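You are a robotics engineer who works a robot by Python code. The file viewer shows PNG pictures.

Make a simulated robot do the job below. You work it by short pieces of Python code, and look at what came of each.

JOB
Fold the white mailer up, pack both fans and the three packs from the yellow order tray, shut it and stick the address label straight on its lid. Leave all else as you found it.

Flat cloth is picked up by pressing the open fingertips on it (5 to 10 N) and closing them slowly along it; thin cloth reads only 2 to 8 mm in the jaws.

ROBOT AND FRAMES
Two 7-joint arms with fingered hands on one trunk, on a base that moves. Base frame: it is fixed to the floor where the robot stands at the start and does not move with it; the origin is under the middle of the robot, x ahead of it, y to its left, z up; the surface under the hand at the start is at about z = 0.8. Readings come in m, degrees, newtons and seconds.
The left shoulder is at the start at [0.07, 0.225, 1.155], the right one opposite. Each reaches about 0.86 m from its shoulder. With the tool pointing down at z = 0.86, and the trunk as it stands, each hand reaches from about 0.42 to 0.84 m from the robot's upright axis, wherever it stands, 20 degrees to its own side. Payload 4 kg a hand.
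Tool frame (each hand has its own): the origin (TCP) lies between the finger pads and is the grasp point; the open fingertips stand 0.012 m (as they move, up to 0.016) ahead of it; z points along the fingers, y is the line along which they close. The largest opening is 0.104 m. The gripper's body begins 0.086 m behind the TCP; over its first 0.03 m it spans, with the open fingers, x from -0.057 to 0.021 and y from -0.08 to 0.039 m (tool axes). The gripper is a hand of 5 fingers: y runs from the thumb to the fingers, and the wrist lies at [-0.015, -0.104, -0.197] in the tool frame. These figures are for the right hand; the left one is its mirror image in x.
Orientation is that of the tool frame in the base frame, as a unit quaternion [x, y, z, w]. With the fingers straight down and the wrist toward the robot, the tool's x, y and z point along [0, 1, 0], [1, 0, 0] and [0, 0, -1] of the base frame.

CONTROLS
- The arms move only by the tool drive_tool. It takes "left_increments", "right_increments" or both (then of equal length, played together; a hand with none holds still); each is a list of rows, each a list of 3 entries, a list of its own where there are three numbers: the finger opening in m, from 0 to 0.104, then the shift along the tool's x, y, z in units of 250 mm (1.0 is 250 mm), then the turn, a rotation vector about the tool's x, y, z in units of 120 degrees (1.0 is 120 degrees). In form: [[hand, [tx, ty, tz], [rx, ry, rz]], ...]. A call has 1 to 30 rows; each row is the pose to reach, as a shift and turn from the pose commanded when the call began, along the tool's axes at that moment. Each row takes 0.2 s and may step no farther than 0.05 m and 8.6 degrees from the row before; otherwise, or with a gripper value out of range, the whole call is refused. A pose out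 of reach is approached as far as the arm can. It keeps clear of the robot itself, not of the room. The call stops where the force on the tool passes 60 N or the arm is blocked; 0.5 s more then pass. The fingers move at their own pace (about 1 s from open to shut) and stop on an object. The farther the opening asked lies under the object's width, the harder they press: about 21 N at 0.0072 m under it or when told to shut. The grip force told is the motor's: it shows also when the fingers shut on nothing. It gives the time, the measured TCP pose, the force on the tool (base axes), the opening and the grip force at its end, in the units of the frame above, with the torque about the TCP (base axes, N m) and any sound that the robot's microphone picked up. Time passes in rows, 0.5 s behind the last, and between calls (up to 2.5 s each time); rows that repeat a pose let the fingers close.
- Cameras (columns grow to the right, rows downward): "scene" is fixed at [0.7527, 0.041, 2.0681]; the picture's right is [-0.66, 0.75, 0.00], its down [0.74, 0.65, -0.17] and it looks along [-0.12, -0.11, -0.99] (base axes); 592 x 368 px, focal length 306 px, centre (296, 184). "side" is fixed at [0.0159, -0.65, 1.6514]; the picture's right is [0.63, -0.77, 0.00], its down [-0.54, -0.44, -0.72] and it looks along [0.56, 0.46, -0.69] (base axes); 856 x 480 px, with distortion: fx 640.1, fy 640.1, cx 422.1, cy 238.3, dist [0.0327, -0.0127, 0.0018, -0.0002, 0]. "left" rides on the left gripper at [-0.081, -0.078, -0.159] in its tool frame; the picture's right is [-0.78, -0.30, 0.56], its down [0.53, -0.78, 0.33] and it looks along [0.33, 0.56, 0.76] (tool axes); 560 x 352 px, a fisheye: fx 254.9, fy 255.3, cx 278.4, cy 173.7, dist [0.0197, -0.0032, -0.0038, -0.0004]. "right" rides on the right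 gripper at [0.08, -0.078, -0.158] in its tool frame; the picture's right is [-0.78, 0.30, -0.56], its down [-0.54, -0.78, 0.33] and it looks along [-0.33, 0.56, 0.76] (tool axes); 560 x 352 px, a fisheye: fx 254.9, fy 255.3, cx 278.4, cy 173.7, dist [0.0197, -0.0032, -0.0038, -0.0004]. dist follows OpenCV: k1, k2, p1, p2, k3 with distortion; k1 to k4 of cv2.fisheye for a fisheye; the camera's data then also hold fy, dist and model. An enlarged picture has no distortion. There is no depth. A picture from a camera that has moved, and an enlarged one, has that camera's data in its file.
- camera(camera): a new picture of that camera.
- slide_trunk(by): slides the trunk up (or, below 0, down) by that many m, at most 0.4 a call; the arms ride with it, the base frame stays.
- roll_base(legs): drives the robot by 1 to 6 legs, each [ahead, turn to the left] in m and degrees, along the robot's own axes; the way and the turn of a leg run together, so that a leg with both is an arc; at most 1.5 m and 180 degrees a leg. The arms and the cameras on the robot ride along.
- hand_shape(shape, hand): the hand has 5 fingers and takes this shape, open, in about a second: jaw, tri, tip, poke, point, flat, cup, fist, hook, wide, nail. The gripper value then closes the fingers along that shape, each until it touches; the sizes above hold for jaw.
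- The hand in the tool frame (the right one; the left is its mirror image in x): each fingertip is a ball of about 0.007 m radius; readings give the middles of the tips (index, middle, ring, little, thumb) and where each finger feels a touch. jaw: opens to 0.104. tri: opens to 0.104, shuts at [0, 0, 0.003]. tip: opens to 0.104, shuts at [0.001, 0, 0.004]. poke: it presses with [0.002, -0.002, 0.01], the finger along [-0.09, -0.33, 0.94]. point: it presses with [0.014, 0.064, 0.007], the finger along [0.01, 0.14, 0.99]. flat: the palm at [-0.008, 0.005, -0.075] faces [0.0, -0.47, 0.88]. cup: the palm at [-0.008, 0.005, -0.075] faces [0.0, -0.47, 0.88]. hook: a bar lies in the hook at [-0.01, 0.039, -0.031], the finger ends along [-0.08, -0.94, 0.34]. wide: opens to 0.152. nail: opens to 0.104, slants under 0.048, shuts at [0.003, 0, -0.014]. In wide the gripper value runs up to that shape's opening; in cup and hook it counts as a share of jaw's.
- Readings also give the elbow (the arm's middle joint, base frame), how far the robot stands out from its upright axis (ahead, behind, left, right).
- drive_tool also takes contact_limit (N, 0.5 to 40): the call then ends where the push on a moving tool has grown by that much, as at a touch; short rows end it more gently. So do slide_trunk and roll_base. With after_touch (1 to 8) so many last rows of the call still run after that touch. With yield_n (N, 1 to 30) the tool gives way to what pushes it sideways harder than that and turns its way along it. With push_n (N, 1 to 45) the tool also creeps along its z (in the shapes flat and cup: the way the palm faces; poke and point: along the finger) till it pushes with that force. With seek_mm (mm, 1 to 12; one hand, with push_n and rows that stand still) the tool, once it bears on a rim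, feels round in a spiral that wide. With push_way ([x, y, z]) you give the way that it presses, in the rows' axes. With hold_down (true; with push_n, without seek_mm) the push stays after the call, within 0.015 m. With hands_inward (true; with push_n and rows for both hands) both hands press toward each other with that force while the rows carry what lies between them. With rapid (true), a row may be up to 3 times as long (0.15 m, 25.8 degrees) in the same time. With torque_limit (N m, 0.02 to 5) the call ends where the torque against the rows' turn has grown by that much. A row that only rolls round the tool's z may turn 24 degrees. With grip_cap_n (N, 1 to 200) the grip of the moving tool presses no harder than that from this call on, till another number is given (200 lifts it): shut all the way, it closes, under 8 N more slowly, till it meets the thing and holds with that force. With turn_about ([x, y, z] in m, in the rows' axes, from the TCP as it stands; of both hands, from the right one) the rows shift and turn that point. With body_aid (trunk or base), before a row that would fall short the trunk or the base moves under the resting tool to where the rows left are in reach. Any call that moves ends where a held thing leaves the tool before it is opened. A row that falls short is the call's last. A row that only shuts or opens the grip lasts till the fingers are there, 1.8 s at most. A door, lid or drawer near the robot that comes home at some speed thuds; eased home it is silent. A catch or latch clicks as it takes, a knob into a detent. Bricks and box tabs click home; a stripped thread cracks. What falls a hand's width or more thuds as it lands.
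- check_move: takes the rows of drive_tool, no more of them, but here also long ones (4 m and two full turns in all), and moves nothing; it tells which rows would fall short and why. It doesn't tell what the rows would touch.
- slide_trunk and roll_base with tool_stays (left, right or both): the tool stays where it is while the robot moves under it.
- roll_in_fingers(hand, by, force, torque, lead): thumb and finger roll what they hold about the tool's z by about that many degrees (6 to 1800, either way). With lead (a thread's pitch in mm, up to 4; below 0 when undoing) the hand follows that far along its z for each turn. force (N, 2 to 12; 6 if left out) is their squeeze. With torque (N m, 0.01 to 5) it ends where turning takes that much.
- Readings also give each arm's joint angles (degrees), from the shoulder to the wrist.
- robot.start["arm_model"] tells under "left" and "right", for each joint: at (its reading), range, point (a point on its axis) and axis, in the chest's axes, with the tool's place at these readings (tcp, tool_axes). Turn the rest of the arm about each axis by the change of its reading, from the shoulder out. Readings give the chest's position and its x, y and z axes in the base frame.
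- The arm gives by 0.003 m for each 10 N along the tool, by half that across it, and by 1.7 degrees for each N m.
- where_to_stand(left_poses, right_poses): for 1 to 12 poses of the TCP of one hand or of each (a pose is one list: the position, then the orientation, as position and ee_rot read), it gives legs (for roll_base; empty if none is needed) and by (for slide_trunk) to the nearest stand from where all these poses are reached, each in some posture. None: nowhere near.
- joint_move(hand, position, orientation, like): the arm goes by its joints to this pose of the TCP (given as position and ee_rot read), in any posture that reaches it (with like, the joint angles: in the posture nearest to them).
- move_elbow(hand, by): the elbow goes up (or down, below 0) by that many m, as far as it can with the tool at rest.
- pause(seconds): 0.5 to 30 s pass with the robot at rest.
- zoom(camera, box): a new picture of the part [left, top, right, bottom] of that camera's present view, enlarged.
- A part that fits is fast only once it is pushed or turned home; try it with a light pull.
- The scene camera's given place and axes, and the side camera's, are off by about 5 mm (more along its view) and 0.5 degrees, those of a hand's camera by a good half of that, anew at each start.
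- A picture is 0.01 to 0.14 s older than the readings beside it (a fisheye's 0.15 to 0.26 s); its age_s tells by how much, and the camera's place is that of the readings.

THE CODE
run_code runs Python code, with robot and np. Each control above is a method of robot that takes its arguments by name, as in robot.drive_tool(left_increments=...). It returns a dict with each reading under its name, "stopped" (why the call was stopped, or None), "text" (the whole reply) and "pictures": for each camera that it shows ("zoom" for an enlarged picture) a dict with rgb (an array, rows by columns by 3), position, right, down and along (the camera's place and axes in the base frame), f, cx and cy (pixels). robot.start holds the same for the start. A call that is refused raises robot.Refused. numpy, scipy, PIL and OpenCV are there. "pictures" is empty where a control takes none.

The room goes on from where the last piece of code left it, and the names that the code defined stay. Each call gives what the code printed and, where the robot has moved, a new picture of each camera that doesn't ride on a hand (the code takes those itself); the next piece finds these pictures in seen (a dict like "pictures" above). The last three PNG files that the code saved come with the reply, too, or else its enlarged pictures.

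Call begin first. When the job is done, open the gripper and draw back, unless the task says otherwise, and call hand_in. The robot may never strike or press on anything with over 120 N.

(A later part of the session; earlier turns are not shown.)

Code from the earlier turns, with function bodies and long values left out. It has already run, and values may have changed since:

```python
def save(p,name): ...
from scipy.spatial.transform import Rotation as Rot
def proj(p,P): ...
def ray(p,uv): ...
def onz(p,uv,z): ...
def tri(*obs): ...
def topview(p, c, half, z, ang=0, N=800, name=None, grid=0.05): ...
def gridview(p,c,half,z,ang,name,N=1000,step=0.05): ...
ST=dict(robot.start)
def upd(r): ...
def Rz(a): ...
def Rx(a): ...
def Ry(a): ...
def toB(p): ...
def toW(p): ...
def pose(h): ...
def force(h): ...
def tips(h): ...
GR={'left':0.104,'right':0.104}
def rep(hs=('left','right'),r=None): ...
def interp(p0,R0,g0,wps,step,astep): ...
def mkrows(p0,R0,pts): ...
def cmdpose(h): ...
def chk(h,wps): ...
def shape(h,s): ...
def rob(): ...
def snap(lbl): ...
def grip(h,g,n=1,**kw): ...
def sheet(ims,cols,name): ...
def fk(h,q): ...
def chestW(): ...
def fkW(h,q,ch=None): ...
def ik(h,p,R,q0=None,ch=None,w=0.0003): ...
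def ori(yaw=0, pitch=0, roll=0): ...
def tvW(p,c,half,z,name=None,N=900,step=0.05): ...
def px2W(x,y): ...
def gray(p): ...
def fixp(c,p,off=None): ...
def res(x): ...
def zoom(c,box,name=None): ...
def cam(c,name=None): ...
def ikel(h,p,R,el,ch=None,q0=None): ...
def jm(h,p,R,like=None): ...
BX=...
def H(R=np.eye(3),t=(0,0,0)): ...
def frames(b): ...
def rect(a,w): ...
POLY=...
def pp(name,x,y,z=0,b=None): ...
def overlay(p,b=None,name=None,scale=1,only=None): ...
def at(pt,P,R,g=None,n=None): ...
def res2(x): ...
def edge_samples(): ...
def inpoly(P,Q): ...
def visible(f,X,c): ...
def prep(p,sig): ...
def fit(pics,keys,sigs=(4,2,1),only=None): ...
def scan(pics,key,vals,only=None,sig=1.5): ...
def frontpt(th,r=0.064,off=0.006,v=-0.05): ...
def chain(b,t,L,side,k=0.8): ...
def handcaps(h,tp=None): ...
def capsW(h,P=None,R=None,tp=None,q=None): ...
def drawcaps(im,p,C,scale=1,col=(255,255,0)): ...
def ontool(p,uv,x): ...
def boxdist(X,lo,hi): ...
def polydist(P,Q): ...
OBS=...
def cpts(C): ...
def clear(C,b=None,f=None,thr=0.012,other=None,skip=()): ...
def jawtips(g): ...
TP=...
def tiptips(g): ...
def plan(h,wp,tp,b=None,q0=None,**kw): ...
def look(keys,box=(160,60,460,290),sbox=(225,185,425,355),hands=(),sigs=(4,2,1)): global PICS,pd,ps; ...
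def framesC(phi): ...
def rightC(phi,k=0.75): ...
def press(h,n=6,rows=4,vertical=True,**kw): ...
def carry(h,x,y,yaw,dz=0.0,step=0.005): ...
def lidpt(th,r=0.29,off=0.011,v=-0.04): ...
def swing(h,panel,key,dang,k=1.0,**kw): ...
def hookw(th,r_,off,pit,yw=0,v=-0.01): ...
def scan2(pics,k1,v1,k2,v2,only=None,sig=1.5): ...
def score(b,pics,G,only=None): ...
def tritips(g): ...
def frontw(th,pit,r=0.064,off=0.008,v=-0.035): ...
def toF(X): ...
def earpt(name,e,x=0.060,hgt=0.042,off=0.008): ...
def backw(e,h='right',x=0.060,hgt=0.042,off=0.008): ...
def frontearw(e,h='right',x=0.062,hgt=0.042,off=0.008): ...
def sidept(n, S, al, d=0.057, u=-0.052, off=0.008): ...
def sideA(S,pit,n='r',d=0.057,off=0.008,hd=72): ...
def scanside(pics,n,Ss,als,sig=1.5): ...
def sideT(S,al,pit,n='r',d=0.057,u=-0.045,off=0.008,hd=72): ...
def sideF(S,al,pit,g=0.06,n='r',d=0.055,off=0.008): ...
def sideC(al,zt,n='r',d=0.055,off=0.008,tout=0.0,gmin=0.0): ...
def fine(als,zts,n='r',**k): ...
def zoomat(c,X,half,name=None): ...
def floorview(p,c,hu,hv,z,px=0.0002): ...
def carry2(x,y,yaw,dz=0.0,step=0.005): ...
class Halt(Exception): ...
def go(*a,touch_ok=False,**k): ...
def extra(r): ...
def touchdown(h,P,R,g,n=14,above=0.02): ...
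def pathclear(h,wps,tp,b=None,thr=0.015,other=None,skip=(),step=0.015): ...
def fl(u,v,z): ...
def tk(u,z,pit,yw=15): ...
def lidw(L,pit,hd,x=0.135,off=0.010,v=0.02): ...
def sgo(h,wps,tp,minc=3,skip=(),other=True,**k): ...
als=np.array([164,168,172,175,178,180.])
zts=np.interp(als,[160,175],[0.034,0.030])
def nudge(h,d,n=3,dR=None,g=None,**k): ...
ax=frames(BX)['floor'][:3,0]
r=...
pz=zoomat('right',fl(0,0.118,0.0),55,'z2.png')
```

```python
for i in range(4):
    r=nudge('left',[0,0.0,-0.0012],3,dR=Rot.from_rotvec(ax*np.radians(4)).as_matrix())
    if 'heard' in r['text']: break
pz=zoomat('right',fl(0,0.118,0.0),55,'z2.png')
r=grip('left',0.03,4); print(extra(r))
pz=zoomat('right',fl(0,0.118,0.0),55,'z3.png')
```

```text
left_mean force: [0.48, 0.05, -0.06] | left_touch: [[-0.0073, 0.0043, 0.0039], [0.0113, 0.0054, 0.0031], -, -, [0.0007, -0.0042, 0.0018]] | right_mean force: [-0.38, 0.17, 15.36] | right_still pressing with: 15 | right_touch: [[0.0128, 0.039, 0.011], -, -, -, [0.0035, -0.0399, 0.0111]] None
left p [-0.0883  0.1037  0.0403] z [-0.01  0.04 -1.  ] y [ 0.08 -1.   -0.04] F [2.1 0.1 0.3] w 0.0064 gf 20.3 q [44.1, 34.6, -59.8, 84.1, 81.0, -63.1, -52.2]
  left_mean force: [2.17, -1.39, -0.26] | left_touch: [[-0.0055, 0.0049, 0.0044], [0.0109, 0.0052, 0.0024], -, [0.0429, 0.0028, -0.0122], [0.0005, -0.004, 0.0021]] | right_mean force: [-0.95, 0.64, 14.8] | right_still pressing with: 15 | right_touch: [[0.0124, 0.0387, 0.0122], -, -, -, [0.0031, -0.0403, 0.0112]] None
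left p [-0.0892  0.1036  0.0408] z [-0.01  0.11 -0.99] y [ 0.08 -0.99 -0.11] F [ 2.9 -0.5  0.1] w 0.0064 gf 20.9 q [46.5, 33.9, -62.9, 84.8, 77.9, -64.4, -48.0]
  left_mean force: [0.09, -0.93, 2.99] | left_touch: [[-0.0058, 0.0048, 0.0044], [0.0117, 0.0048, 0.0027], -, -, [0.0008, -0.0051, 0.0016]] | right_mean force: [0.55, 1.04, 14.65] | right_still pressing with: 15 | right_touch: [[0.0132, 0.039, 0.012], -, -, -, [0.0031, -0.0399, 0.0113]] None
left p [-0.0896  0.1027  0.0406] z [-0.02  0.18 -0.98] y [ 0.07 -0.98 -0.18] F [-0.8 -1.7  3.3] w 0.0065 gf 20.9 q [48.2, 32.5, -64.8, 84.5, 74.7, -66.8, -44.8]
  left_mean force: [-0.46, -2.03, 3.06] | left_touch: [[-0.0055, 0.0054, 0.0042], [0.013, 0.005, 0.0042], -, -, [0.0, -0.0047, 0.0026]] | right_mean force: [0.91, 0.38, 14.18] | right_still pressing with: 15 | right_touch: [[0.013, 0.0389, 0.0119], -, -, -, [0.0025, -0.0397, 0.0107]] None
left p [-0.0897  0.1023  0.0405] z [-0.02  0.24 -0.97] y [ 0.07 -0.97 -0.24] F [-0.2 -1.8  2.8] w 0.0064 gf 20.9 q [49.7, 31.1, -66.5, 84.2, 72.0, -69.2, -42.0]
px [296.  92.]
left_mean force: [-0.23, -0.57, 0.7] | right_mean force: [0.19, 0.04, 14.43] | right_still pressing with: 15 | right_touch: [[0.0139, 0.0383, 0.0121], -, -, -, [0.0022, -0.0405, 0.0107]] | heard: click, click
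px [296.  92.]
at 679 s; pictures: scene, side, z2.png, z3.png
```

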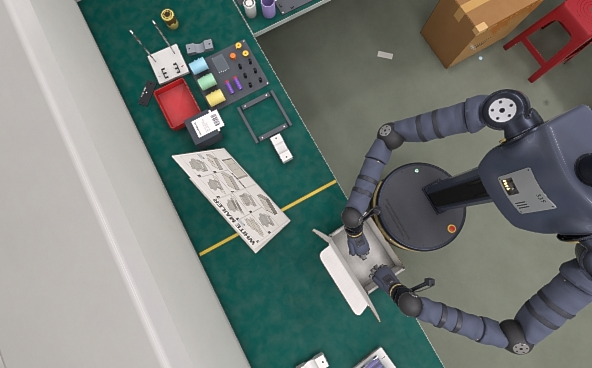

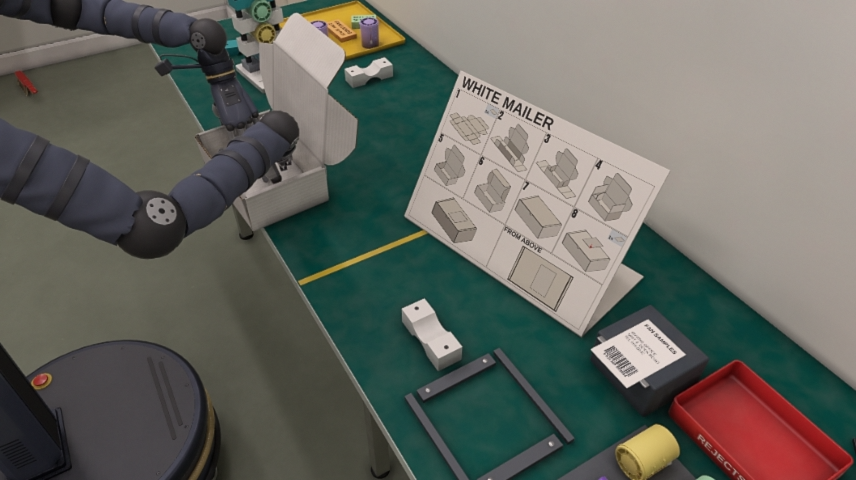

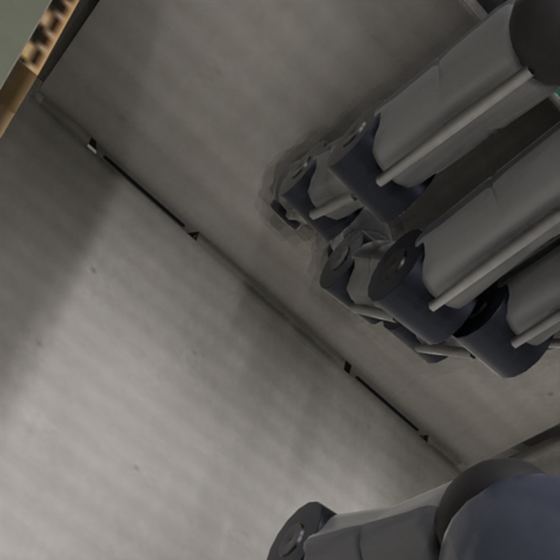

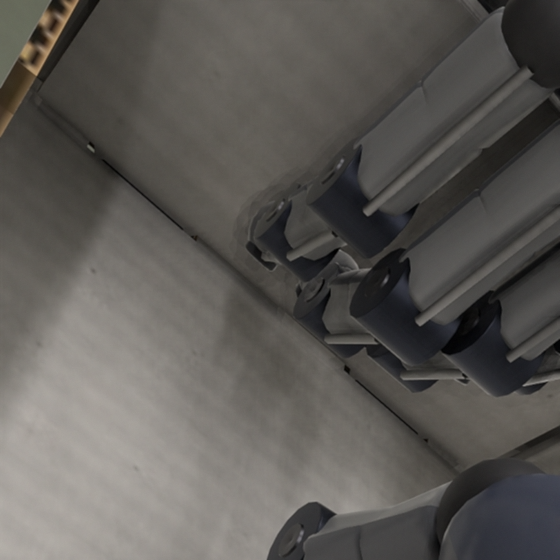

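```python
import inspect
print(ST.keys())
rep('left'); rep('right')
print(BX)
ps=cam('side','side.png'); pd=cam('scene','scene.png')
```

```text
dict_keys(['stopped', 'text', 'time_s', 'left_position', 'left_ee_rot', 'left_force', 'left_moment', 'left_width', 'left_finger_force', 'left_shape', 'left_fingertips', 'left_joint angles', 'left_elbow', 'right_position', 'right_ee_rot', 'right_force', 'right_moment', 'right_width', 'right_finger_force', 'right_shape', 'right_fingertips', 'right_joint angles', 'right_elbow', 'trunk travel left (down, up)', 'robot x, y, heading', 'stands out', 'chest position', 'chest axes', 'pictures', 'arm_model', 'left_mean force', 'right_mean force', "right joints allow a turn about the tool's z of", "left joints allow a turn about the tool's z of", 'right hand out of reach, approached as far as the arm can', 'left_touch', 'stopped in row 15 (left hand)', 'left_still pressing with', 'right_touch', 'stopped in row 10 (right hand)', 'right_still pressing with', 'heard', 'stops so far', 'stopped in row 2 (right hand)', 'stopped in row 5 (right hand)', 'stopped in row 6 (right hand)'])
left p [-0.0891  0.1034  0.0371] z [-0.02  0.24 -0.97] y [ 0.07 -0.97 -0.24] F [-0.5  0.  -0.5] w 0.0297 gf 0.2 q [49.5, 31.0, -66.6, 83.9, 71.7, -69.0, -42.1]
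right p [-0.0571 -0.0565  0.0145] z [ 0.08  0.01 -1.  ] y [0.01 1.   0.01] F [ 0.1  0.5 15.3] w 0.0574 gf 0.4 q [43.7, 22.8, -58.0, 72.3, 77.4, -60.3, -61.3]
{'x': -0.0671, 'y': -0.019600000000000006, 'yaw': 4.460000000000001, 'z': 0.003, 'F': 86.47500000000001, 'B': 85.125, 'L': -6.75, 'T': -32.14999999999999, 'eFl': 90.85000000000001, 'eFr': 90, 'eBl': 92.72500000000001, 'eBr': 90, 'wl': 0.0, 'wr': -22.724999999999998, 'Sl': 90, 'Sr': 90, 'Al': 90, 'Ar': 90, 'Il': 90, 'Ir': 90}
at 679 s; pictures: side.png, scene.png
```

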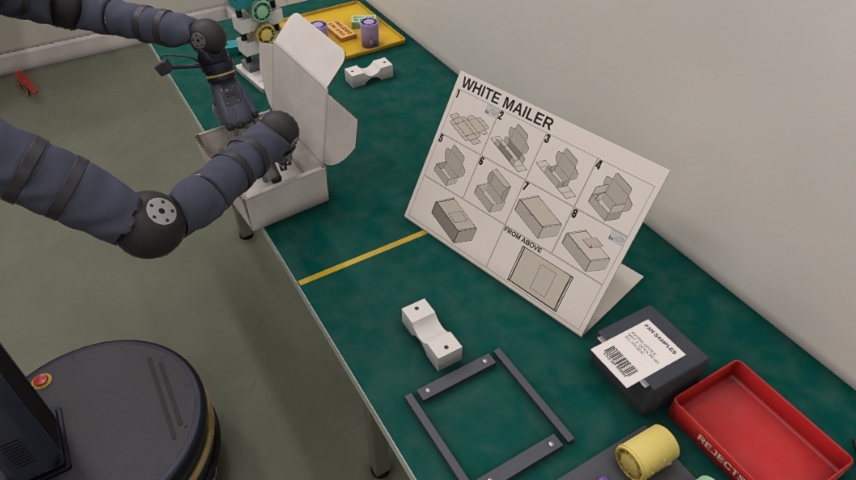

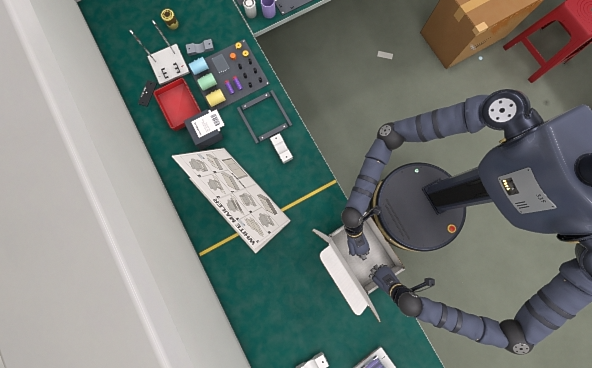

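```python
z=zoom('side',[400,60,680,340],'z1.png')
z=zoom('side',[270,0,420,90],'z2.png')
print(OBS)
print(rob())
```

```text
{'table': ((-0.121, -2, -0.04), (0.6, 2, 0)), 'stand': ((0.05, 0.32, 0), (0.21, 0.47, 0.36)), 'saddle': ((0.26, 0.232, 0), (0.39, 0.275, 0.045))}
(array([-0.598 , -0.0075]), -0.3000000000000007)
at 679 s; pictures: z1.png, z2.png
```

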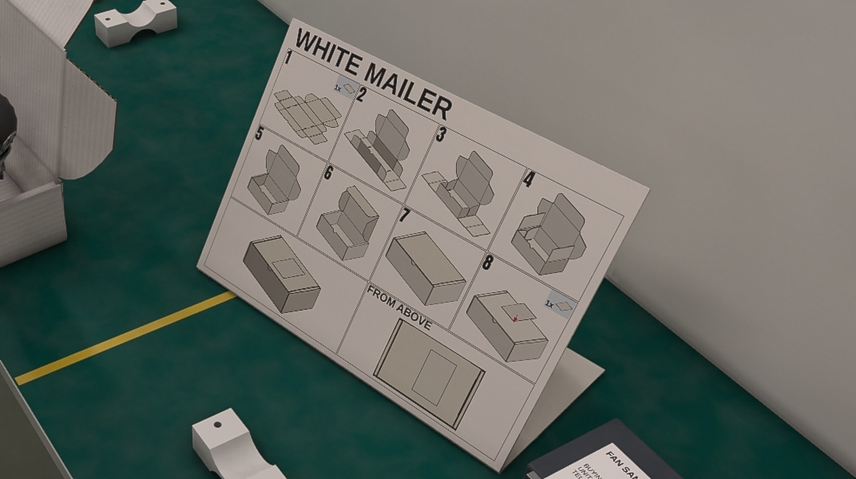

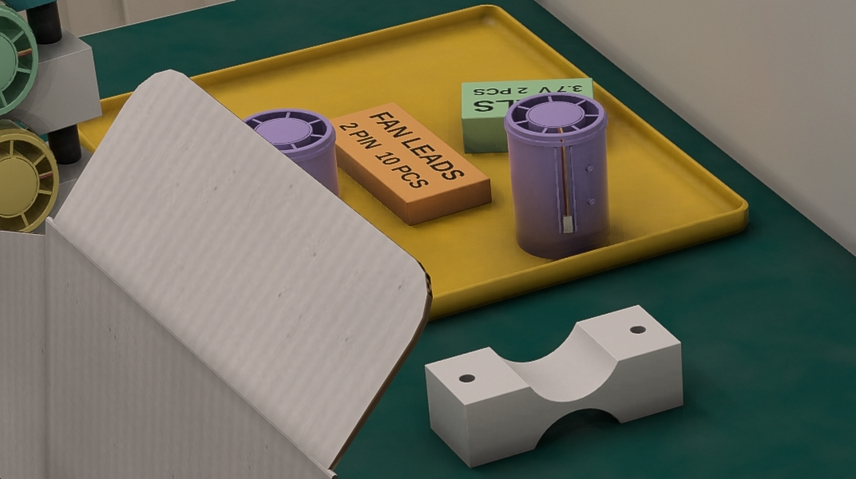

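```python
z=zoom('side',[425,140,525,220],'z1.png')
z=zoom('side',[500,185,620,280],'z2.png')
z=zoom('side',[420,190,590,320],'z3.png')
```

```text
at 679 s; pictures: z1.png, z2.png, z3.png
```

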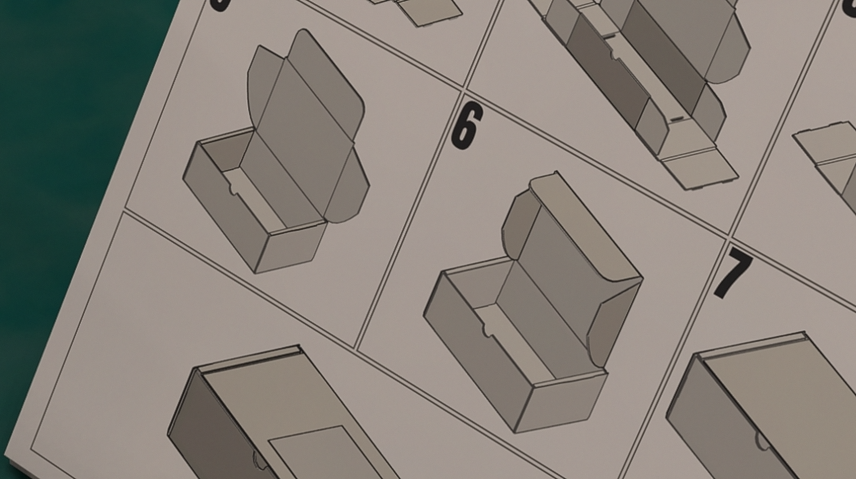

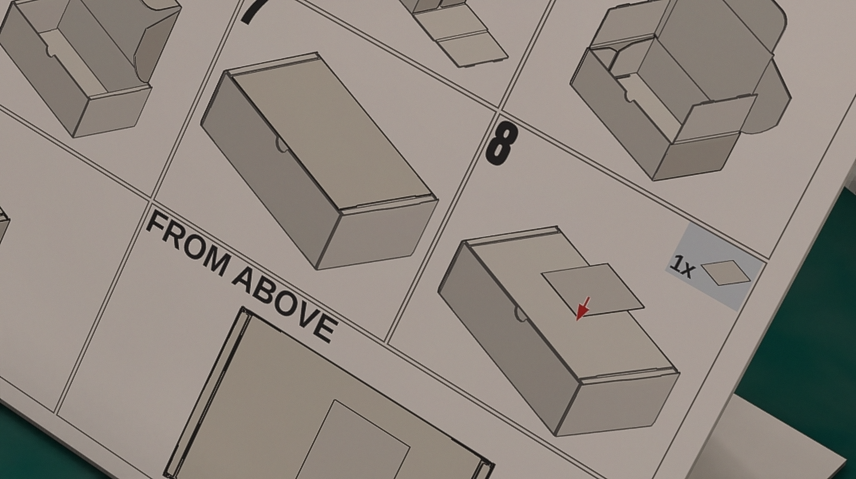

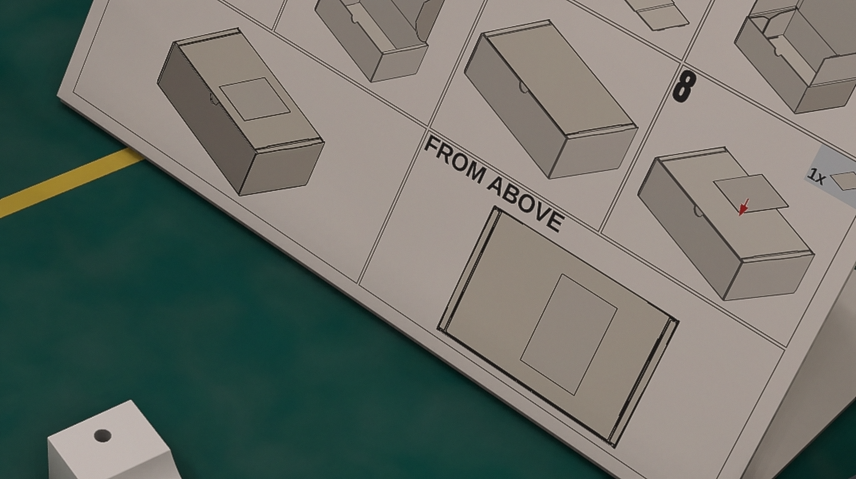

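```python
for k in ['L','T','wl','F']: print(k,np.round(POLY[k],4).tolist())
print(TP)
P,R=cmdpose('left'); print(P,R.round(2))
R1=ori(-86,-5)
w=[(P+[0,0.004,0.02],ori(-86,-10),0.036),(P+[0,0.008,0.05],R1,0.036),(P+[0,0.012,0.10],R1,0.036)]
pathclear('left',w,jawtips(0.036),other=capsW('right',tp=tritips(0.06)),thr=0.01)
print(chk('left',w))
```

```text
L [[0.0, -0.114], [0.1595, -0.114], [0.1595, 0.114], [0.0, 0.114]]
T [[0.0, -0.1105], [0.055, -0.1105], [0.07, -0.104], [0.0755, -0.09], [0.0755, 0.09], [0.07, 0.104], [0.055, 0.1105], [0.0, 0.1105]]
wl [[0.0, 0.002], [0.012, 0.003], [0.03, 0.012], [0.047, 0.028], [0.0735, 0.069], [0.0735, 0.128], [0.0, 0.152]]
F [[0.0, -0.1225], [0.081, -0.1225], [0.081, 0.1225], [0.0, 0.1225]]
{'point': array([[ 0.014,  0.063, -0.001],
       [-0.01 , -0.007, -0.055],
       [-0.025, -0.011, -0.057],
       [-0.037, -0.011, -0.062],
       [ 0.018,  0.035, -0.028]]), 'flat': array([[ 0.012,  0.095, -0.022],
       [-0.012,  0.099, -0.012],
       [-0.032,  0.088, -0.015],
       [-0.056,  0.068, -0.029],
       [ 0.041,  0.057, -0.048]]), 'poke': array([[ 0.002,  0.003,  0.005],
       [-0.01 , -0.004, -0.043],
       [-0.025, -0.007, -0.049],
       [-0.038, -0.008, -0.056],
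       [ 0.011,  0.   , -0.039]]), 'hook': array([[ 0.008,  0.037, -0.014],
       [-0.01 ,  0.04 , -0.008],
       [-0.028,  0.034, -0.015],
       [-0.047,  0.026, -0.028],
       [ 0.049,  0.049, -0.042]])}
[-0.0891  0.1034  0.0371] [[ 1.    0.07 -0.02]
 [ 0.08 -0.97  0.24]
 [-0.   -0.24 -0.97]]
left path 9 {'f0-Il': (2, 4), 'f1-Il': (2, 4), 'f2-Il': (2, 4), 'f2-Al': (5, 4), 'f0-Al': (5, 4), 'f1-Al': (5, 4), 'f2-eBl': (6, 3), 'f3-Il': (6, 3), 'f0-eFl': (8, 3), 'f3-Al': (8, 3), 'f1-eBl': (9, 2), 'f1-eFl': (9, 3)}
every row is in reach
left fingertips at the last pose, as now bent (base frame): [[0.643, 0.395, 0.93], [0.659, 0.39, 0.93], [0.674, 0.384, 0.934], [0.689, 0.377, 0.946], [0.662, 0.436, 0.935]]
at 679 s; pictures: scene, side
```

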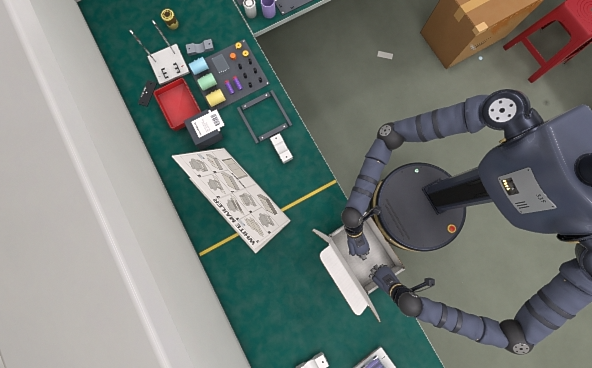

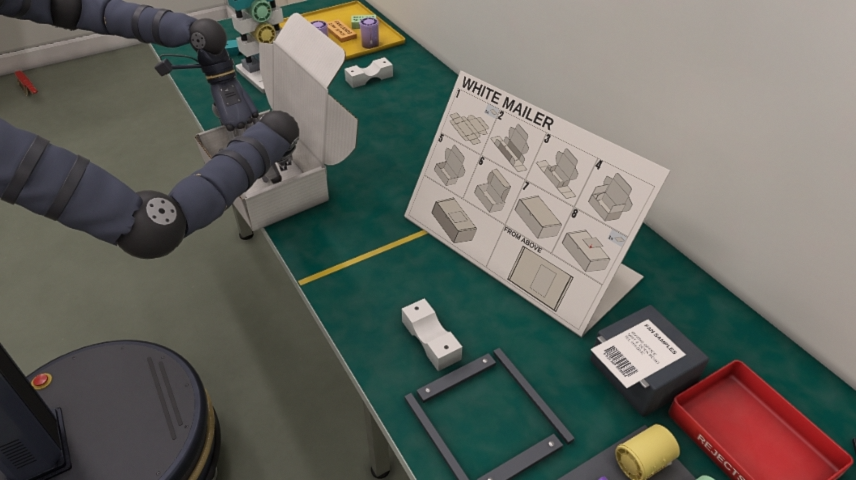

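```python
w=[(P+[0,0.001,0.02],ori(-86,-10),0.04),(P+[0,0.003,0.05],R1,0.04),(P+[0,0.006,0.10],R1,0.04)]
r=go(left=w,step=0.015)
look(['x','y','yaw','L','T','wl','wr','F','B'],box=(160,0,460,240),hands=('left',))
overlay(PICS[2],name='z2.png',scale=2); overlay(ps,name='z3.png')
print(BX)
```

```text
> right_still pressing with: 15 | right_touch: [[0.0125, 0.0399, 0.0113], -, -, -, [0.0035, -0.0405, 0.0108]]
left p [-0.0886  0.1106  0.1364] z [-0.01  0.09 -1.  ] y [ 0.07 -0.99 -0.09] F [ 0.1 -0.7 -0.1] w 0.0393 gf 0.0 q [52.4, 38.1, -58.3, 94.2, 82.3, -73.0, -41.4]
{'x': -0.0686, 'y': -0.0183, 'yaw': 4.5, 'L': -5.2, 'T': -33.9, 'wl': -1.1, 'wr': -22.5, 'F': 87.8, 'B': 85.1} 840
{'x': -0.06860000000000001, 'y': -0.018300000000000007, 'yaw': 4.460000000000001, 'z': 0.003, 'F': 87.75, 'B': 85.125, 'L': -5.25, 'T': -33.94999999999999, 'eFl': 90.85000000000001, 'eFr': 90, 'eBl': 92.72500000000001, 'eBr': 90, 'wl': -1.0500000000000007, 'wr': -22.5, 'Sl': 90, 'Sr': 90, 'Al': 90, 'Ar': 90, 'Il': 90, 'Ir': 90}
at 682 s; pictures: scene, side, z1.png, z2.png, z3.png
```

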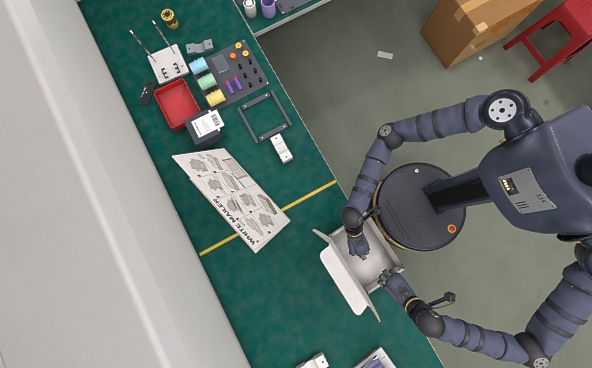

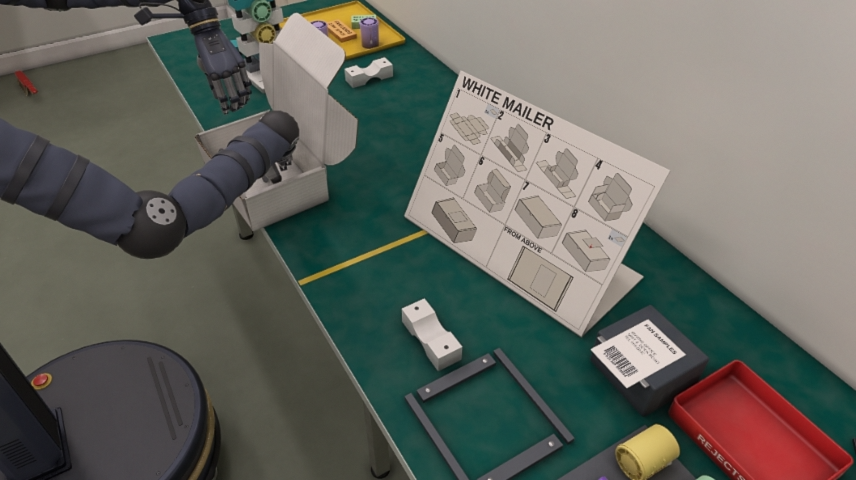

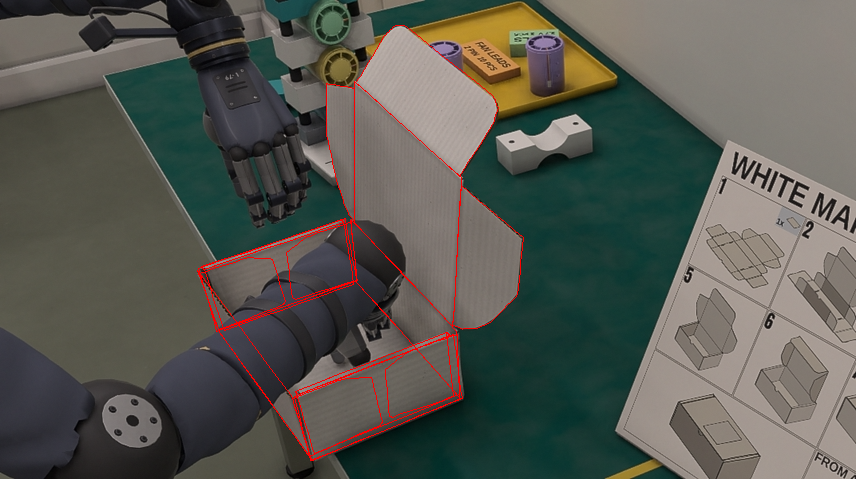

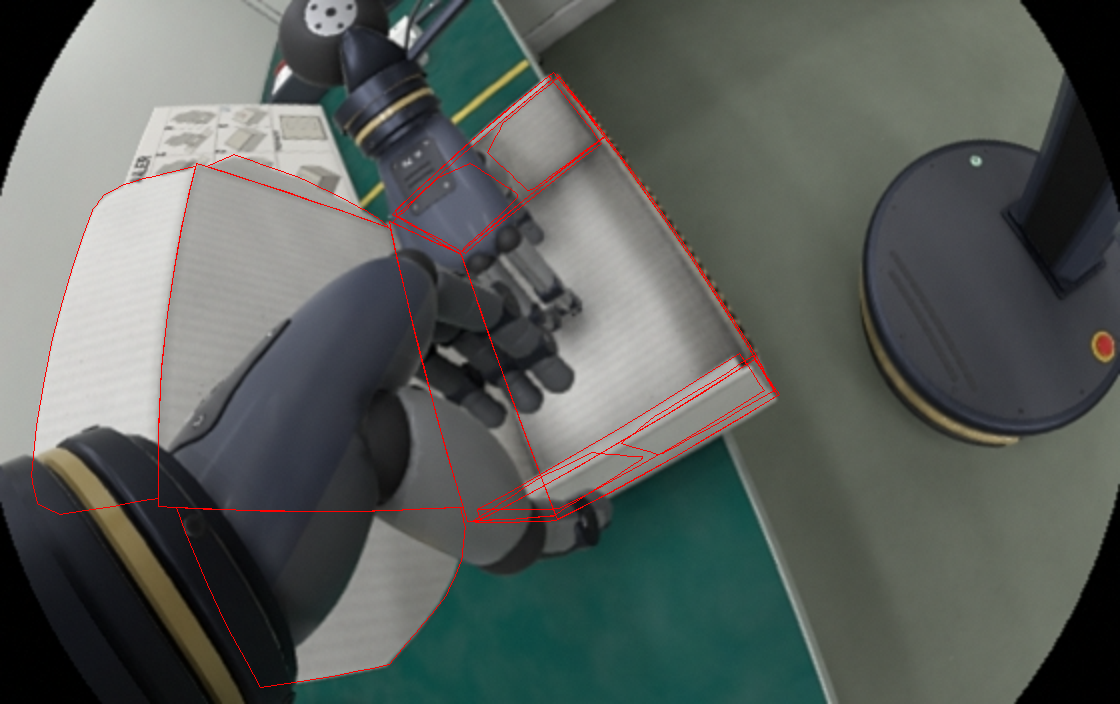

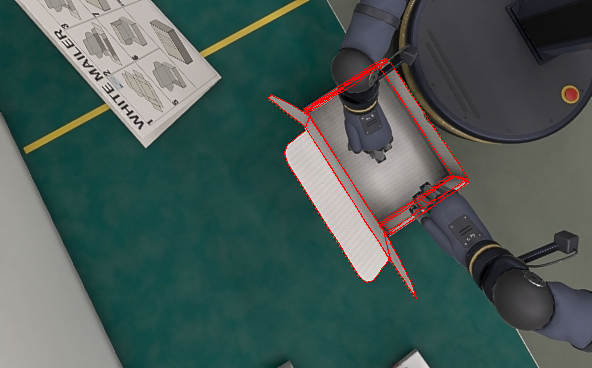

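```python
import itertools
CR=capsW('right',tp=tritips(0.06))
def mx(h,v): return np.array(v)*([-1,1,1] if h=='left' else [1,1,1])
def wingpose(h,side,th,L,R,tipT,x=0.056,y=0.064):
    b={**BX,'w'+side:th,'L':L}
    return at(mx(h,tipT),pp('w'+side,x,y,-0.010,b),R),b
def score(h,side,Rs,tp,oth,ths=((0,0),(45,12),(90,0),(130,-10))):
    m=99; out=[]; q=None
    for (th,L),R in zip(ths,Rs):
        wp,b=wingpose(h,side,th,L,R,tp[0])
        q,e,ea=ik(h,wp[0],wp[1],q)
        if e>0.002 or ea>1: return -99,None
        c=clear(capsW(h,wp[0],wp[1],tp,q),b,thr=0.04,other=oth)
        c0=c.pop('f0-w'+side,0)
        if c0<-2: c['f0w']=c0
        out.append((list(c.items())[:2],q.round(0)))
        m=min([m]+list(c.values()))
    return m,out
res=[]
import time; t0=time.time()
for yaw in(-100,-80,-60,-40):
  for pitch in (0,15,30,45):
    for roll in(-15,0,15):
        R=ori(yaw,pitch,roll); m,o=score('left','l',[R]*4,TP['point'],CR); res.append((m,yaw,pitch,roll,o))
res.sort(key=lambda x:-x[0])
for x in res[:6]: print(x)
print(time.time()-t0)
print({h:[j['range'] for j in robot.start['arm_model'][h]['joints']] if 'joints' in robot.start['arm_model'][h] else list(robot.start['arm_model'][h].keys()) for h in('left','right')})
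```

```text
(7, -60, 15, -15, [([('th-wl', 7), ('palm-stand', 22)], array([ 44.,  40., -40.,  67., 103., -66., -52.])), ([('th-wl', 16)], array([ 35.,  48., -39.,  83., 103., -60., -46.])), ([('th-wl', 30)], array([ 36.,  46., -41.,  89.,  98., -57., -38.])), ([('th-wl', 35), ('f2-wl', 39)], array([ 40.,  41., -44.,  86.,  95., -57., -35.]))])
(-2, -60, 0, -15, [([('cuff-stand', -2), ('fore-stand', -1)], array([ 55.,  38., -49.,  64.,  94., -76., -43.])), ([('th-wl', 14), ('palm-wl', 39)], array([ 48.,  46., -49.,  81.,  94., -71., -35.])), ([('th-wl', 26)], array([ 49.,  44., -50.,  86.,  91., -70., -28.])), ([('th-wl', 30), ('f3-wl', 32)], array([ 52.,  38., -52.,  82.,  89., -70., -26.]))])
(-3, -60, 30, -15, [([('th-wl', 10), ('palm-stand', 26)], array([ 33.,  37., -28.,  66., 111., -62., -65.])), ([('th-wl', 18)], array([ 22.,  43., -26.,  82., 111., -56., -60.])), ([('th-wl', 32)], array([ 22.,  42., -28.,  88., 107., -51., -54.])), ([('th-wl', 37)], array([ 27.,  38., -32.,  85., 103., -50., -50.]))])
(-4, -40, 0, -15, [([('th-wl', 3), ('palm-wl', 20)], array([ 48.,  47., -49.,  84.,  85., -61., -14.])), ([('th-wl', 7), ('palm-wl', 31)], array([ 42.,  53., -49.,  98.,  82., -57.,  -6.])), ([('th-wl', 21)], array([ 43.,  50., -50., 102.,  76., -58.,   2.])), ([('th-wl', 31)], array([ 47.,  44., -52.,  98.,  73., -60.,   5.]))])
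(-5, -60, 45, -15, [([('th-wl', 12), ('palm-stand', 31)], array([ 26.,  29., -15.,  60., 118., -64., -79.])), ([('th-wl', 18)], array([ 14.,  32., -13.,  76., 118., -58., -76.])), ([('th-wl', 33)], array([ 12.,  31., -15.,  82., 115., -53., -72.])), ([('th-wl', 37), ('f1-wl', 38)], array([ 17.,  28., -19.,  81., 111., -50., -69.]))])
(-6, -80, 30, 0, [([('cuff-stand', -6), ('palm-stand', -4)], array([ 48.,  30., -32.,  42., 110., -81., -94.])), ([('th-wl', 24)], array([ 35.,  37., -30.,  64., 112., -74., -86.])), ([('th-wl', 36)], array([ 34.,  36., -31.,  72., 110., -70., -80.])), ([('f2-wl', 24), ('f2-L', 27)], array([ 38.,  31., -33.,  69., 107., -68., -78.]))])
24.03723645210266
{'left': ['at', 'range', 'point', 'axis', 'slides', 'tcp', 'tool_axes'], 'right': ['at', 'range', 'point', 'axis', 'slides', 'tcp', 'tool_axes']}
at 682 s; pictures: none, as the robot has not moved
```

```python
def one(h,side,th,L,R,tp,oth,doik=True):
    wp,b=wingpose(h,side,th,L,R,tp[0]); q=None
    if doik:
        q,e,ea=ik(h,wp[0],wp[1],None)
        if e>0.002 or ea>1: return -99,None,q
    c=clear(capsW(h,wp[0],wp[1],tp,q),b,thr=0.04,other=oth)
    for k in('f0','f1','f2'):
        c0=c.pop(k+'-w'+side,0)
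        if c0<-2: c[k+'w']=c0
    return min([40]+list(c.values())),list(c.items())[:2],q
t0=time.time()
for nm,tp in(('jaw',jawtips(0.104)),('flat',TP['flat'])):
  for th,L in((0,-3),(130,-10)):
    res=[]
    for yaw in(-80,-65,-50,-35):
      for pitch in (-10,5,20,35):
        for roll in(-30,-15,0):
            m,c,_=one('left','l',th,L,ori(yaw,pitch,roll),tp,CR,False); res.append((m,yaw,pitch,roll))
    res.sort(key=lambda x:-x[0]); print(nm,th)
    for x in res[:7]:
        m,c,q=one('left','l',th,L,ori(*x[1:]),tp,CR); print('  ',x,m,c,q.round(0))
print(time.time()-t0); print(robot.start['arm_model']['left']['range'])
```

```text
jaw 0
   (30, -50, 20, -30) 30 [('palm-stand', 30)] [ 37.  41. -35.  70. 109. -61. -40.]
   (29, -35, 5, -30) 29 [('palm-wl', 29), ('f3-wl', 40)] [ 42.  46. -44.  80.  97. -57. -14.]
   (15, -65, 35, -30) 15 [('palm-stand', 15), ('cuff-stand', 28)] [ 38.  32. -27.  51. 117. -74. -63.]
   (8, -50, 5, -30) 8 [('cuff-stand', 8), ('fore-stand', 11)] [ 50.  39. -44.  62. 103. -73. -34.]
   (8, -35, -10, -30) 8 [('cuff-stand', 8), ('fore-stand', 8)] [ 55.  40. -50.  67.  95. -75. -14.]
   (-3, -65, 20, -30) -3 [('cuff-stand', -3), ('fore-stand', -3)] [ 49.  32. -37.  46. 110. -81. -57.]
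   (-5, -50, -10, -15) -5 [('fore-stand', 3), ('cuff-stand', 7)] [ 59.  38. -54.  69.  87. -78. -26.]
jaw 130
   (19, -35, 20, 0) 19 [('f3-wl', 19), ('f2-L', 23)] [ 15.  31. -26. 114.  36. -54.   1.]
   (17, -35, 20, -15) 17 [('f3-wl', 17), ('f2-L', 21)] [ 18.  36. -27. 109.  53. -48.   4.]
   (17, -35, 35, 0) 17 [('th-Sl', 17), ('th-Al', 19)] [  2.  22. -15. 111.  44. -36. -21.]
   (15, -35, 20, -30) 15 [('f3-wl', 15), ('f3-L', 19)] [ 22.  42. -34. 103.  73. -39.   4.]
   (14, -35, 5, 0) 14 [('f3-wl', 14), ('f3-L', 20)] [ 35.  37. -42. 112.  42. -69.  14.]
   (13, -35, 5, -15) 13 [('f3-wl', 13), ('f3-L', 17)] [ 37.  41. -43. 105.  61. -60.  13.]
   (10, -50, 35, 0) 10 [('f3-wl', 10), ('f3-L', 16)] [ 20.  44. -37. 101.  86. -24. -42.]
flat 0
   (11, -65, 20, -30) 11 [('palm-stand', 11), ('cuff-stand', 19)] [ 45.  34. -36.  47. 111. -80. -61.]
   (-4, -65, 35, -30) -4 [('palm-stand', 27), ('th-wl', 28)] [ 34.  32. -26.  49. 118. -75. -68.]
   (-4, -50, 5, -30) -4 [('th-wl', 22), ('palm-stand', 27)] [ 44.  43. -43.  66. 105. -71. -37.]
   (-4, -35, -10, -30) -4 [('th-wl', 19), ('palm-stand', 39)] [ 49.  46. -50.  75.  97. -72. -14.]
   (-5, -65, 5, -15) -5 [('cuff-stand', 9), ('fore-stand', 10)] [ 51.  39. -46.  60. 100. -76. -56.]
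   (-5, -65, 20, -15) -5 [('palm-stand', 17), ('th-wl', 27)] [ 40.  38. -36.  59. 108. -70. -66.]
   (-6, -65, 35, -15) -6 [('palm-stand', 24), ('th-wl', 29)] [ 33.  32. -24.  53. 115. -70. -80.]
flat 130
   (22, -35, -10, 0) 22 [('f2-L', 22), ('f1-L', 23)] [ 45.  40. -51. 109.  52. -80.  18.]
   (20, -35, -10, -15) 20 [('f2-L', 20), ('f1-L', 24)] [ 46.  44. -51. 102.  71. -71.  13.]
   (20, -35, 5, 0) 20 [('f2-L', 20), ('f1-L', 21)] [ 27.  41. -38. 114.  42. -64.  12.]
   (-3, -35, -10, -30) -3 [('f2-L', 20), ('f1-L', 26)] [ 46.  45. -52.  93.  89. -67.   4.]
   (-3, -35, 5, -15) -3 [('f2-L', 18), ('f1-L', 22)] [ 30.  45. -41. 108.  61. -56.  11.]
   (-4, -35, 20, 0) -4 [('f2-L', 18), ('f1-L', 20)] [  8.  31. -22. 113.  37. -49.  -5.]
   (-5, -50, -10, 0) -5 [('f2-L', 11), ('f1-L', 20)] [ 50.  43. -54. 102.  65. -74.  -2.]
9.635113954544067
[[-66.0, 170.0], [-23.0, 147.0], [-147.0, 147.0], [2.0, 144.0], [-164.0, 164.0], [-115.0, 115.0], [-172.0, 172.0]]
at 682 s; pictures: none, as the robot has not moved
```

```python
JT=jawtips(0.104); IXL=mx('left',JT[0])
Ra=ori(-42,18,-30)
X0=pp('wl',0.056,0.064,-0.018); X1=pp('wl',0.095,0.064,-0.018); X2=pp('wl',0.097,0.066,0.05)
print(X0,X1,X2)
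P,R=cmdpose('left')
w=[(P+[0,0.03,0.015],ori(-75,0,-8),0.104),at(IXL,X2,Ra,0.104),at(IXL,X1,Ra,0.104),at(IXL,X0,Ra,0.104)]
pathclear('left',w,JT,other=CR,thr=0.03); print(chk('left',w))
```

```text
[0.0363 0.1601 0.1439] [0.0339 0.199  0.1437] [-0.0327  0.197   0.1577]
left path 19 {'f0-wl': (1, 18), 'palm-stand': (7, 15), 'f3-stand': (11, 15), 'f1-wl': (20, 18), 'f3-wl': (22, 7), 'f2-stand': (28, 15)}
every row is in reach
left fingertips at the last pose, as now bent (base frame): [[0.769, 0.434, 0.935], [0.782, 0.441, 0.926], [0.797, 0.448, 0.921], [0.813, 0.46, 0.924], [0.743, 0.48, 0.918]]
at 682 s; pictures: scene, side
```

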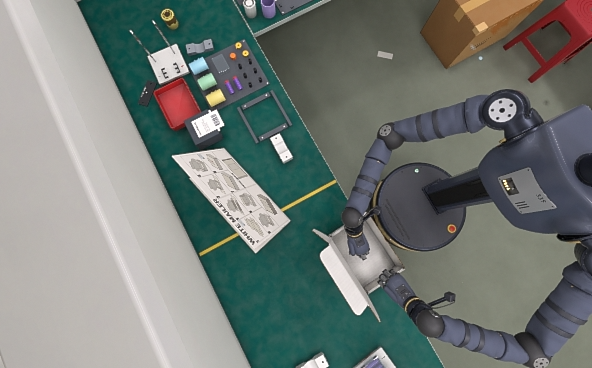

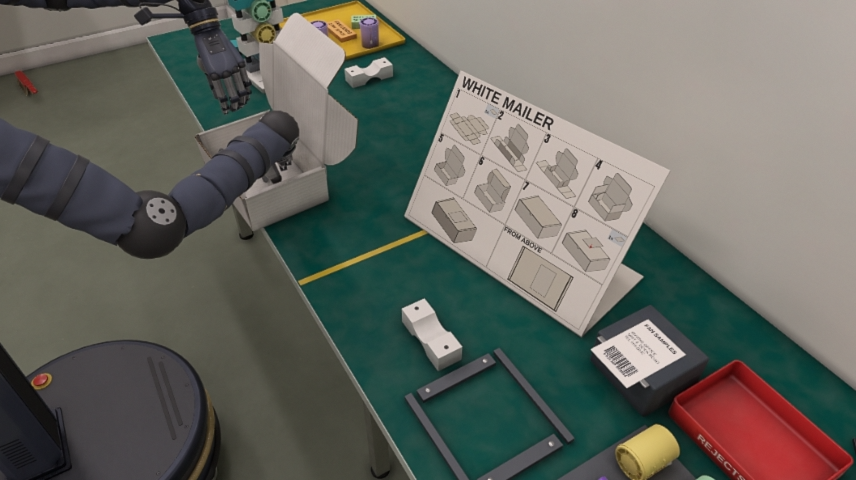

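```python
Ra=ori(-38,15,-32)
X0=pp('wl',0.056,0.062,-0.018); X1=pp('wl',0.080,0.056,-0.014); X2=pp('wl',0.088,0.058,0.03)
w=[(P+[0,0.03,0.015],ori(-75,0,-8),0.104),at(IXL,X2+[-0.02,0,0.01],Ra,0.104),at(IXL,X2,Ra,0.104),at(IXL,X1,Ra,0.104),at(IXL,X0,Ra,0.104)]
wst=pathclear('left',w,JT,other=CR,thr=0.035)
if all(v[0]>=20 for k,v in wst.items() if 'stand' in k):
    r=go(left=w,step=0.015)
    cam('left','z2.png'); look([],box=(160,0,460,240))
```

```text
left path 19 {'f0-wl': (2, 18), 'f1-wl': (19, 18), 'palm-stand': (21, 16), 'f3-wl': (23, 8), 'f3-stand': (27, 16), 'f2-wl': (32, 8)}
  > right_still pressing with: 15 | right_touch: [[0.013, 0.0388, 0.012], -, -, -, [0.0032, -0.0393, 0.011]]
left p [-0.0105  0.1944  0.1287] z [-0.11 -0.56 -0.82] y [ 0.84 -0.49  0.22] F [-0.2 -0.6 -0.9] w 0.0974 gf 0.0 q [37.5, 45.0, -41.7, 76.6, 106.0, -50.0, -25.9]
at 687 s; pictures: scene, side, z2.png, z1.png
```

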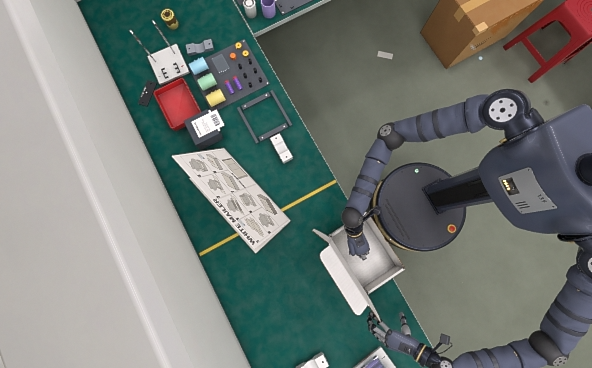

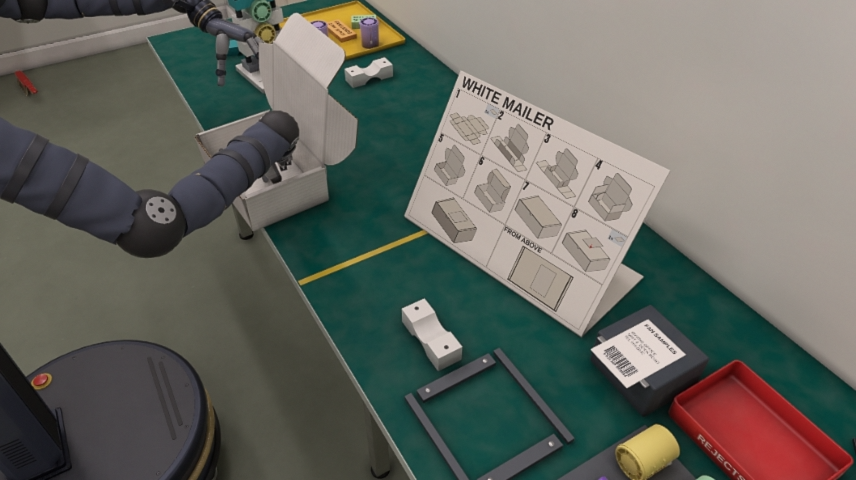

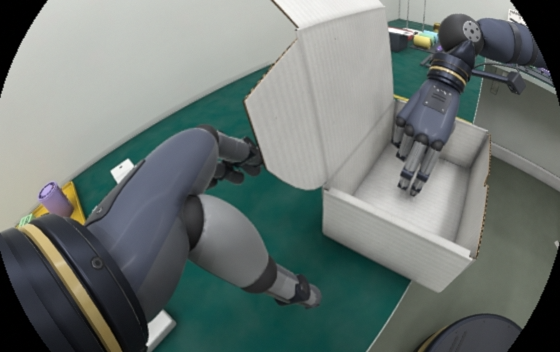

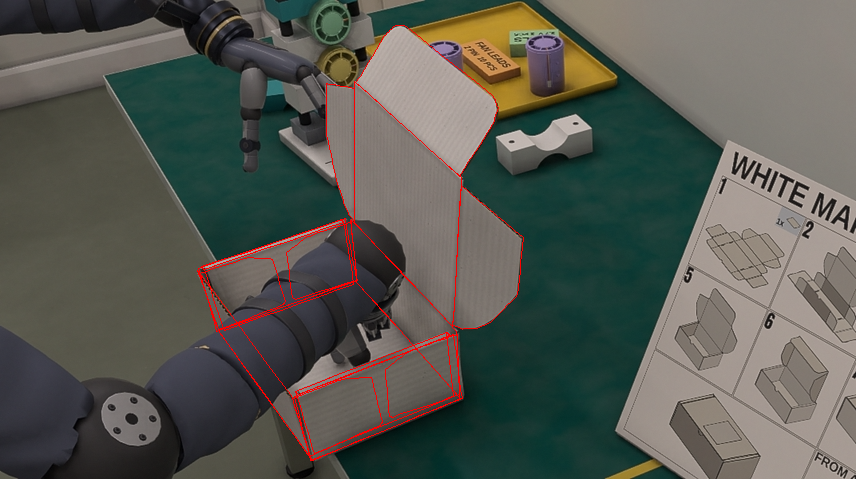

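```python
Rb_=ori(-35,15,-20)
def slerpR(A,B,t): return Rot.from_rotvec(Rot.from_matrix(B@A.T).as_rotvec()*t).as_matrix()@A
def wingwps(h,side,seq,A,B,x=0.056,y=0.062):
    return [wingpose(h,side,th,L,slerpR(A,B,max(0,min(1,th/120))),JT[0],x,y)[0][:2]+(None,) for th,L in seq]
w=wingwps('left','l',[(0,-3),(10,3),(20,8),(35,11),(48,11),(60,9)],Ra,Rb_)
r=go(left=w,step=0.008)
BX.update(wl=60,L=9)
look(['L','wl'],box=(160,0,460,240),hands=('left',),sigs=(8,4,2)); overlay(PICS[2],name='z2.png',scale=2)
```

```text
> left_touch: [[-0.008, 0.0548, 0.0059], -, -, -, -] | right_still pressing with: 15 | right_touch: [[0.0128, 0.0385, 0.0116], -, -, -, [0.0029, -0.0407, 0.0108]]
left p [-0.0846  0.172   0.1298] z [-0.04 -0.5  -0.87] y [ 0.85 -0.47  0.23] F [ 3.7  3.1 -0.7] w 0.0952 gf 0.0 q [29.4, 57.2, -46.3, 102.0, 91.3, -34.6, -6.5]
Traceback (most recent call last):
  File "code109", line 8, in <module>
    look(['L','wl'],box=(160,0,460,240),hands=('left',),sigs=(8,4,2)); overlay(PICS[2],name='z2.png',scale=2)
    ~~~~^^^^^^^^^^^^^^^^^^^^^^^^^^^^^^^^^^^^^^^^^^^^^^^^^^^^^^^^^^^^^
  File "code27", line 54, in look
    if keys: fit(PICS,keys,sigs)
             ~~~^^^^^^^^^^^^^^^^
  File "code21", line 45, in fit
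    G=[prep(p,sig) for p in pics]; best=score(BX,pics,G,only)
                                        ~~~~~^^^^^^^^^^^^^^^^
TypeError: score() missing 1 required positional argument: 'oth'
at 694 s; pictures: scene, side, 684_zoom.png, 685_zoom.png
```

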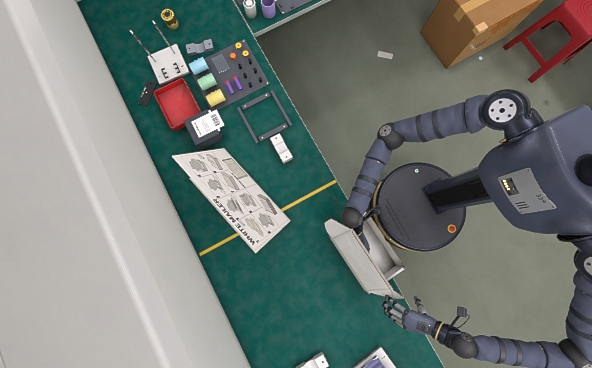

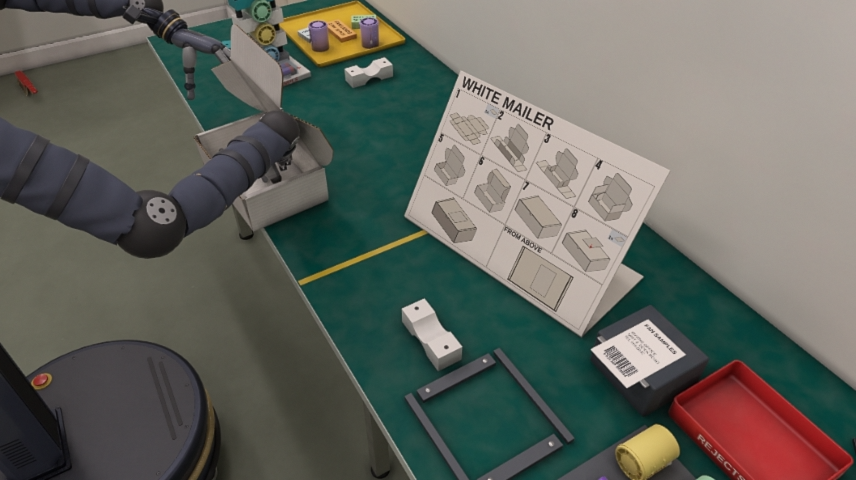

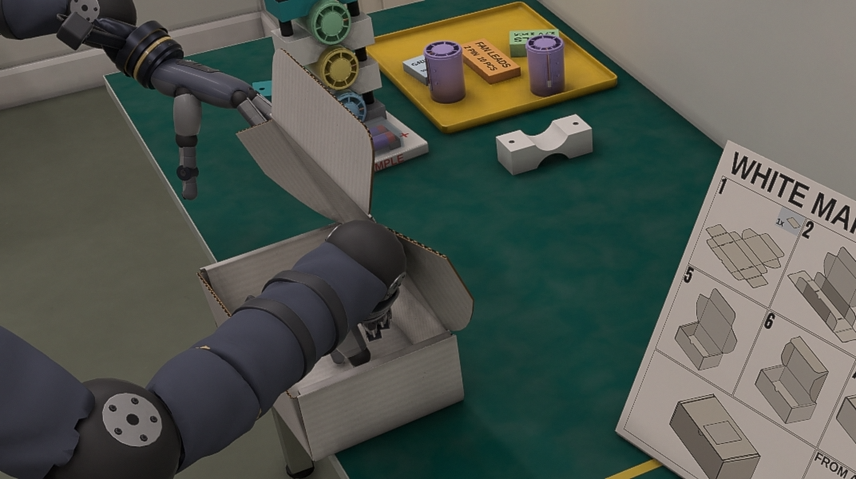

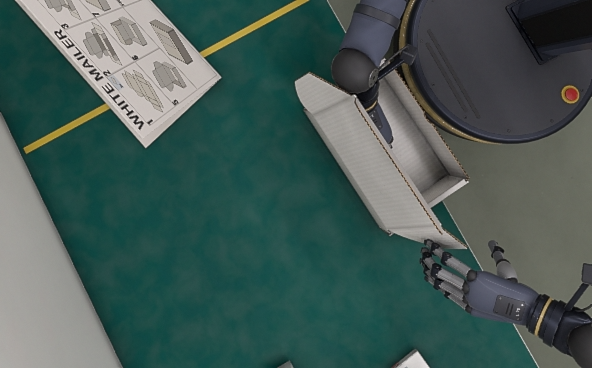

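```python
import linecache,re
wscore=score
src={}
for i in range(1,112):
    L_=linecache.getlines('code%d'%i)
    if L_: src[i]=''.join(L_)
for nm in('score','one','mx','slerpR','wingpose'):
    print(nm,[i for i,s in src.items() if re.search(r'def %s\('%nm,s)])
import ast
def restore(nm,i):
    for n in ast.parse(src[i]).body:
        if isinstance(n,ast.FunctionDef) and n.name==nm:
            s=ast.get_source_segment(src[i],n); print(s); exec(s,globals())
ii=[i for i,s in src.items() if re.search(r'def score\(',s) and i<104]
restore('score',ii[-1])
BX.update(wl=35,L=28)
look(['L','wl'],box=(160,0,460,240),hands=('left',),sigs=(8,4,2)); overlay(PICS[2],name='z2.png',scale=2)
```

```text
score [21, 48, 105]
one [106]
mx [105]
slerpR [109]
wingpose [105]
{'L': 28.0, 'wl': 40.7} 939
at 697 s; pictures: z1.png, z2.png
```

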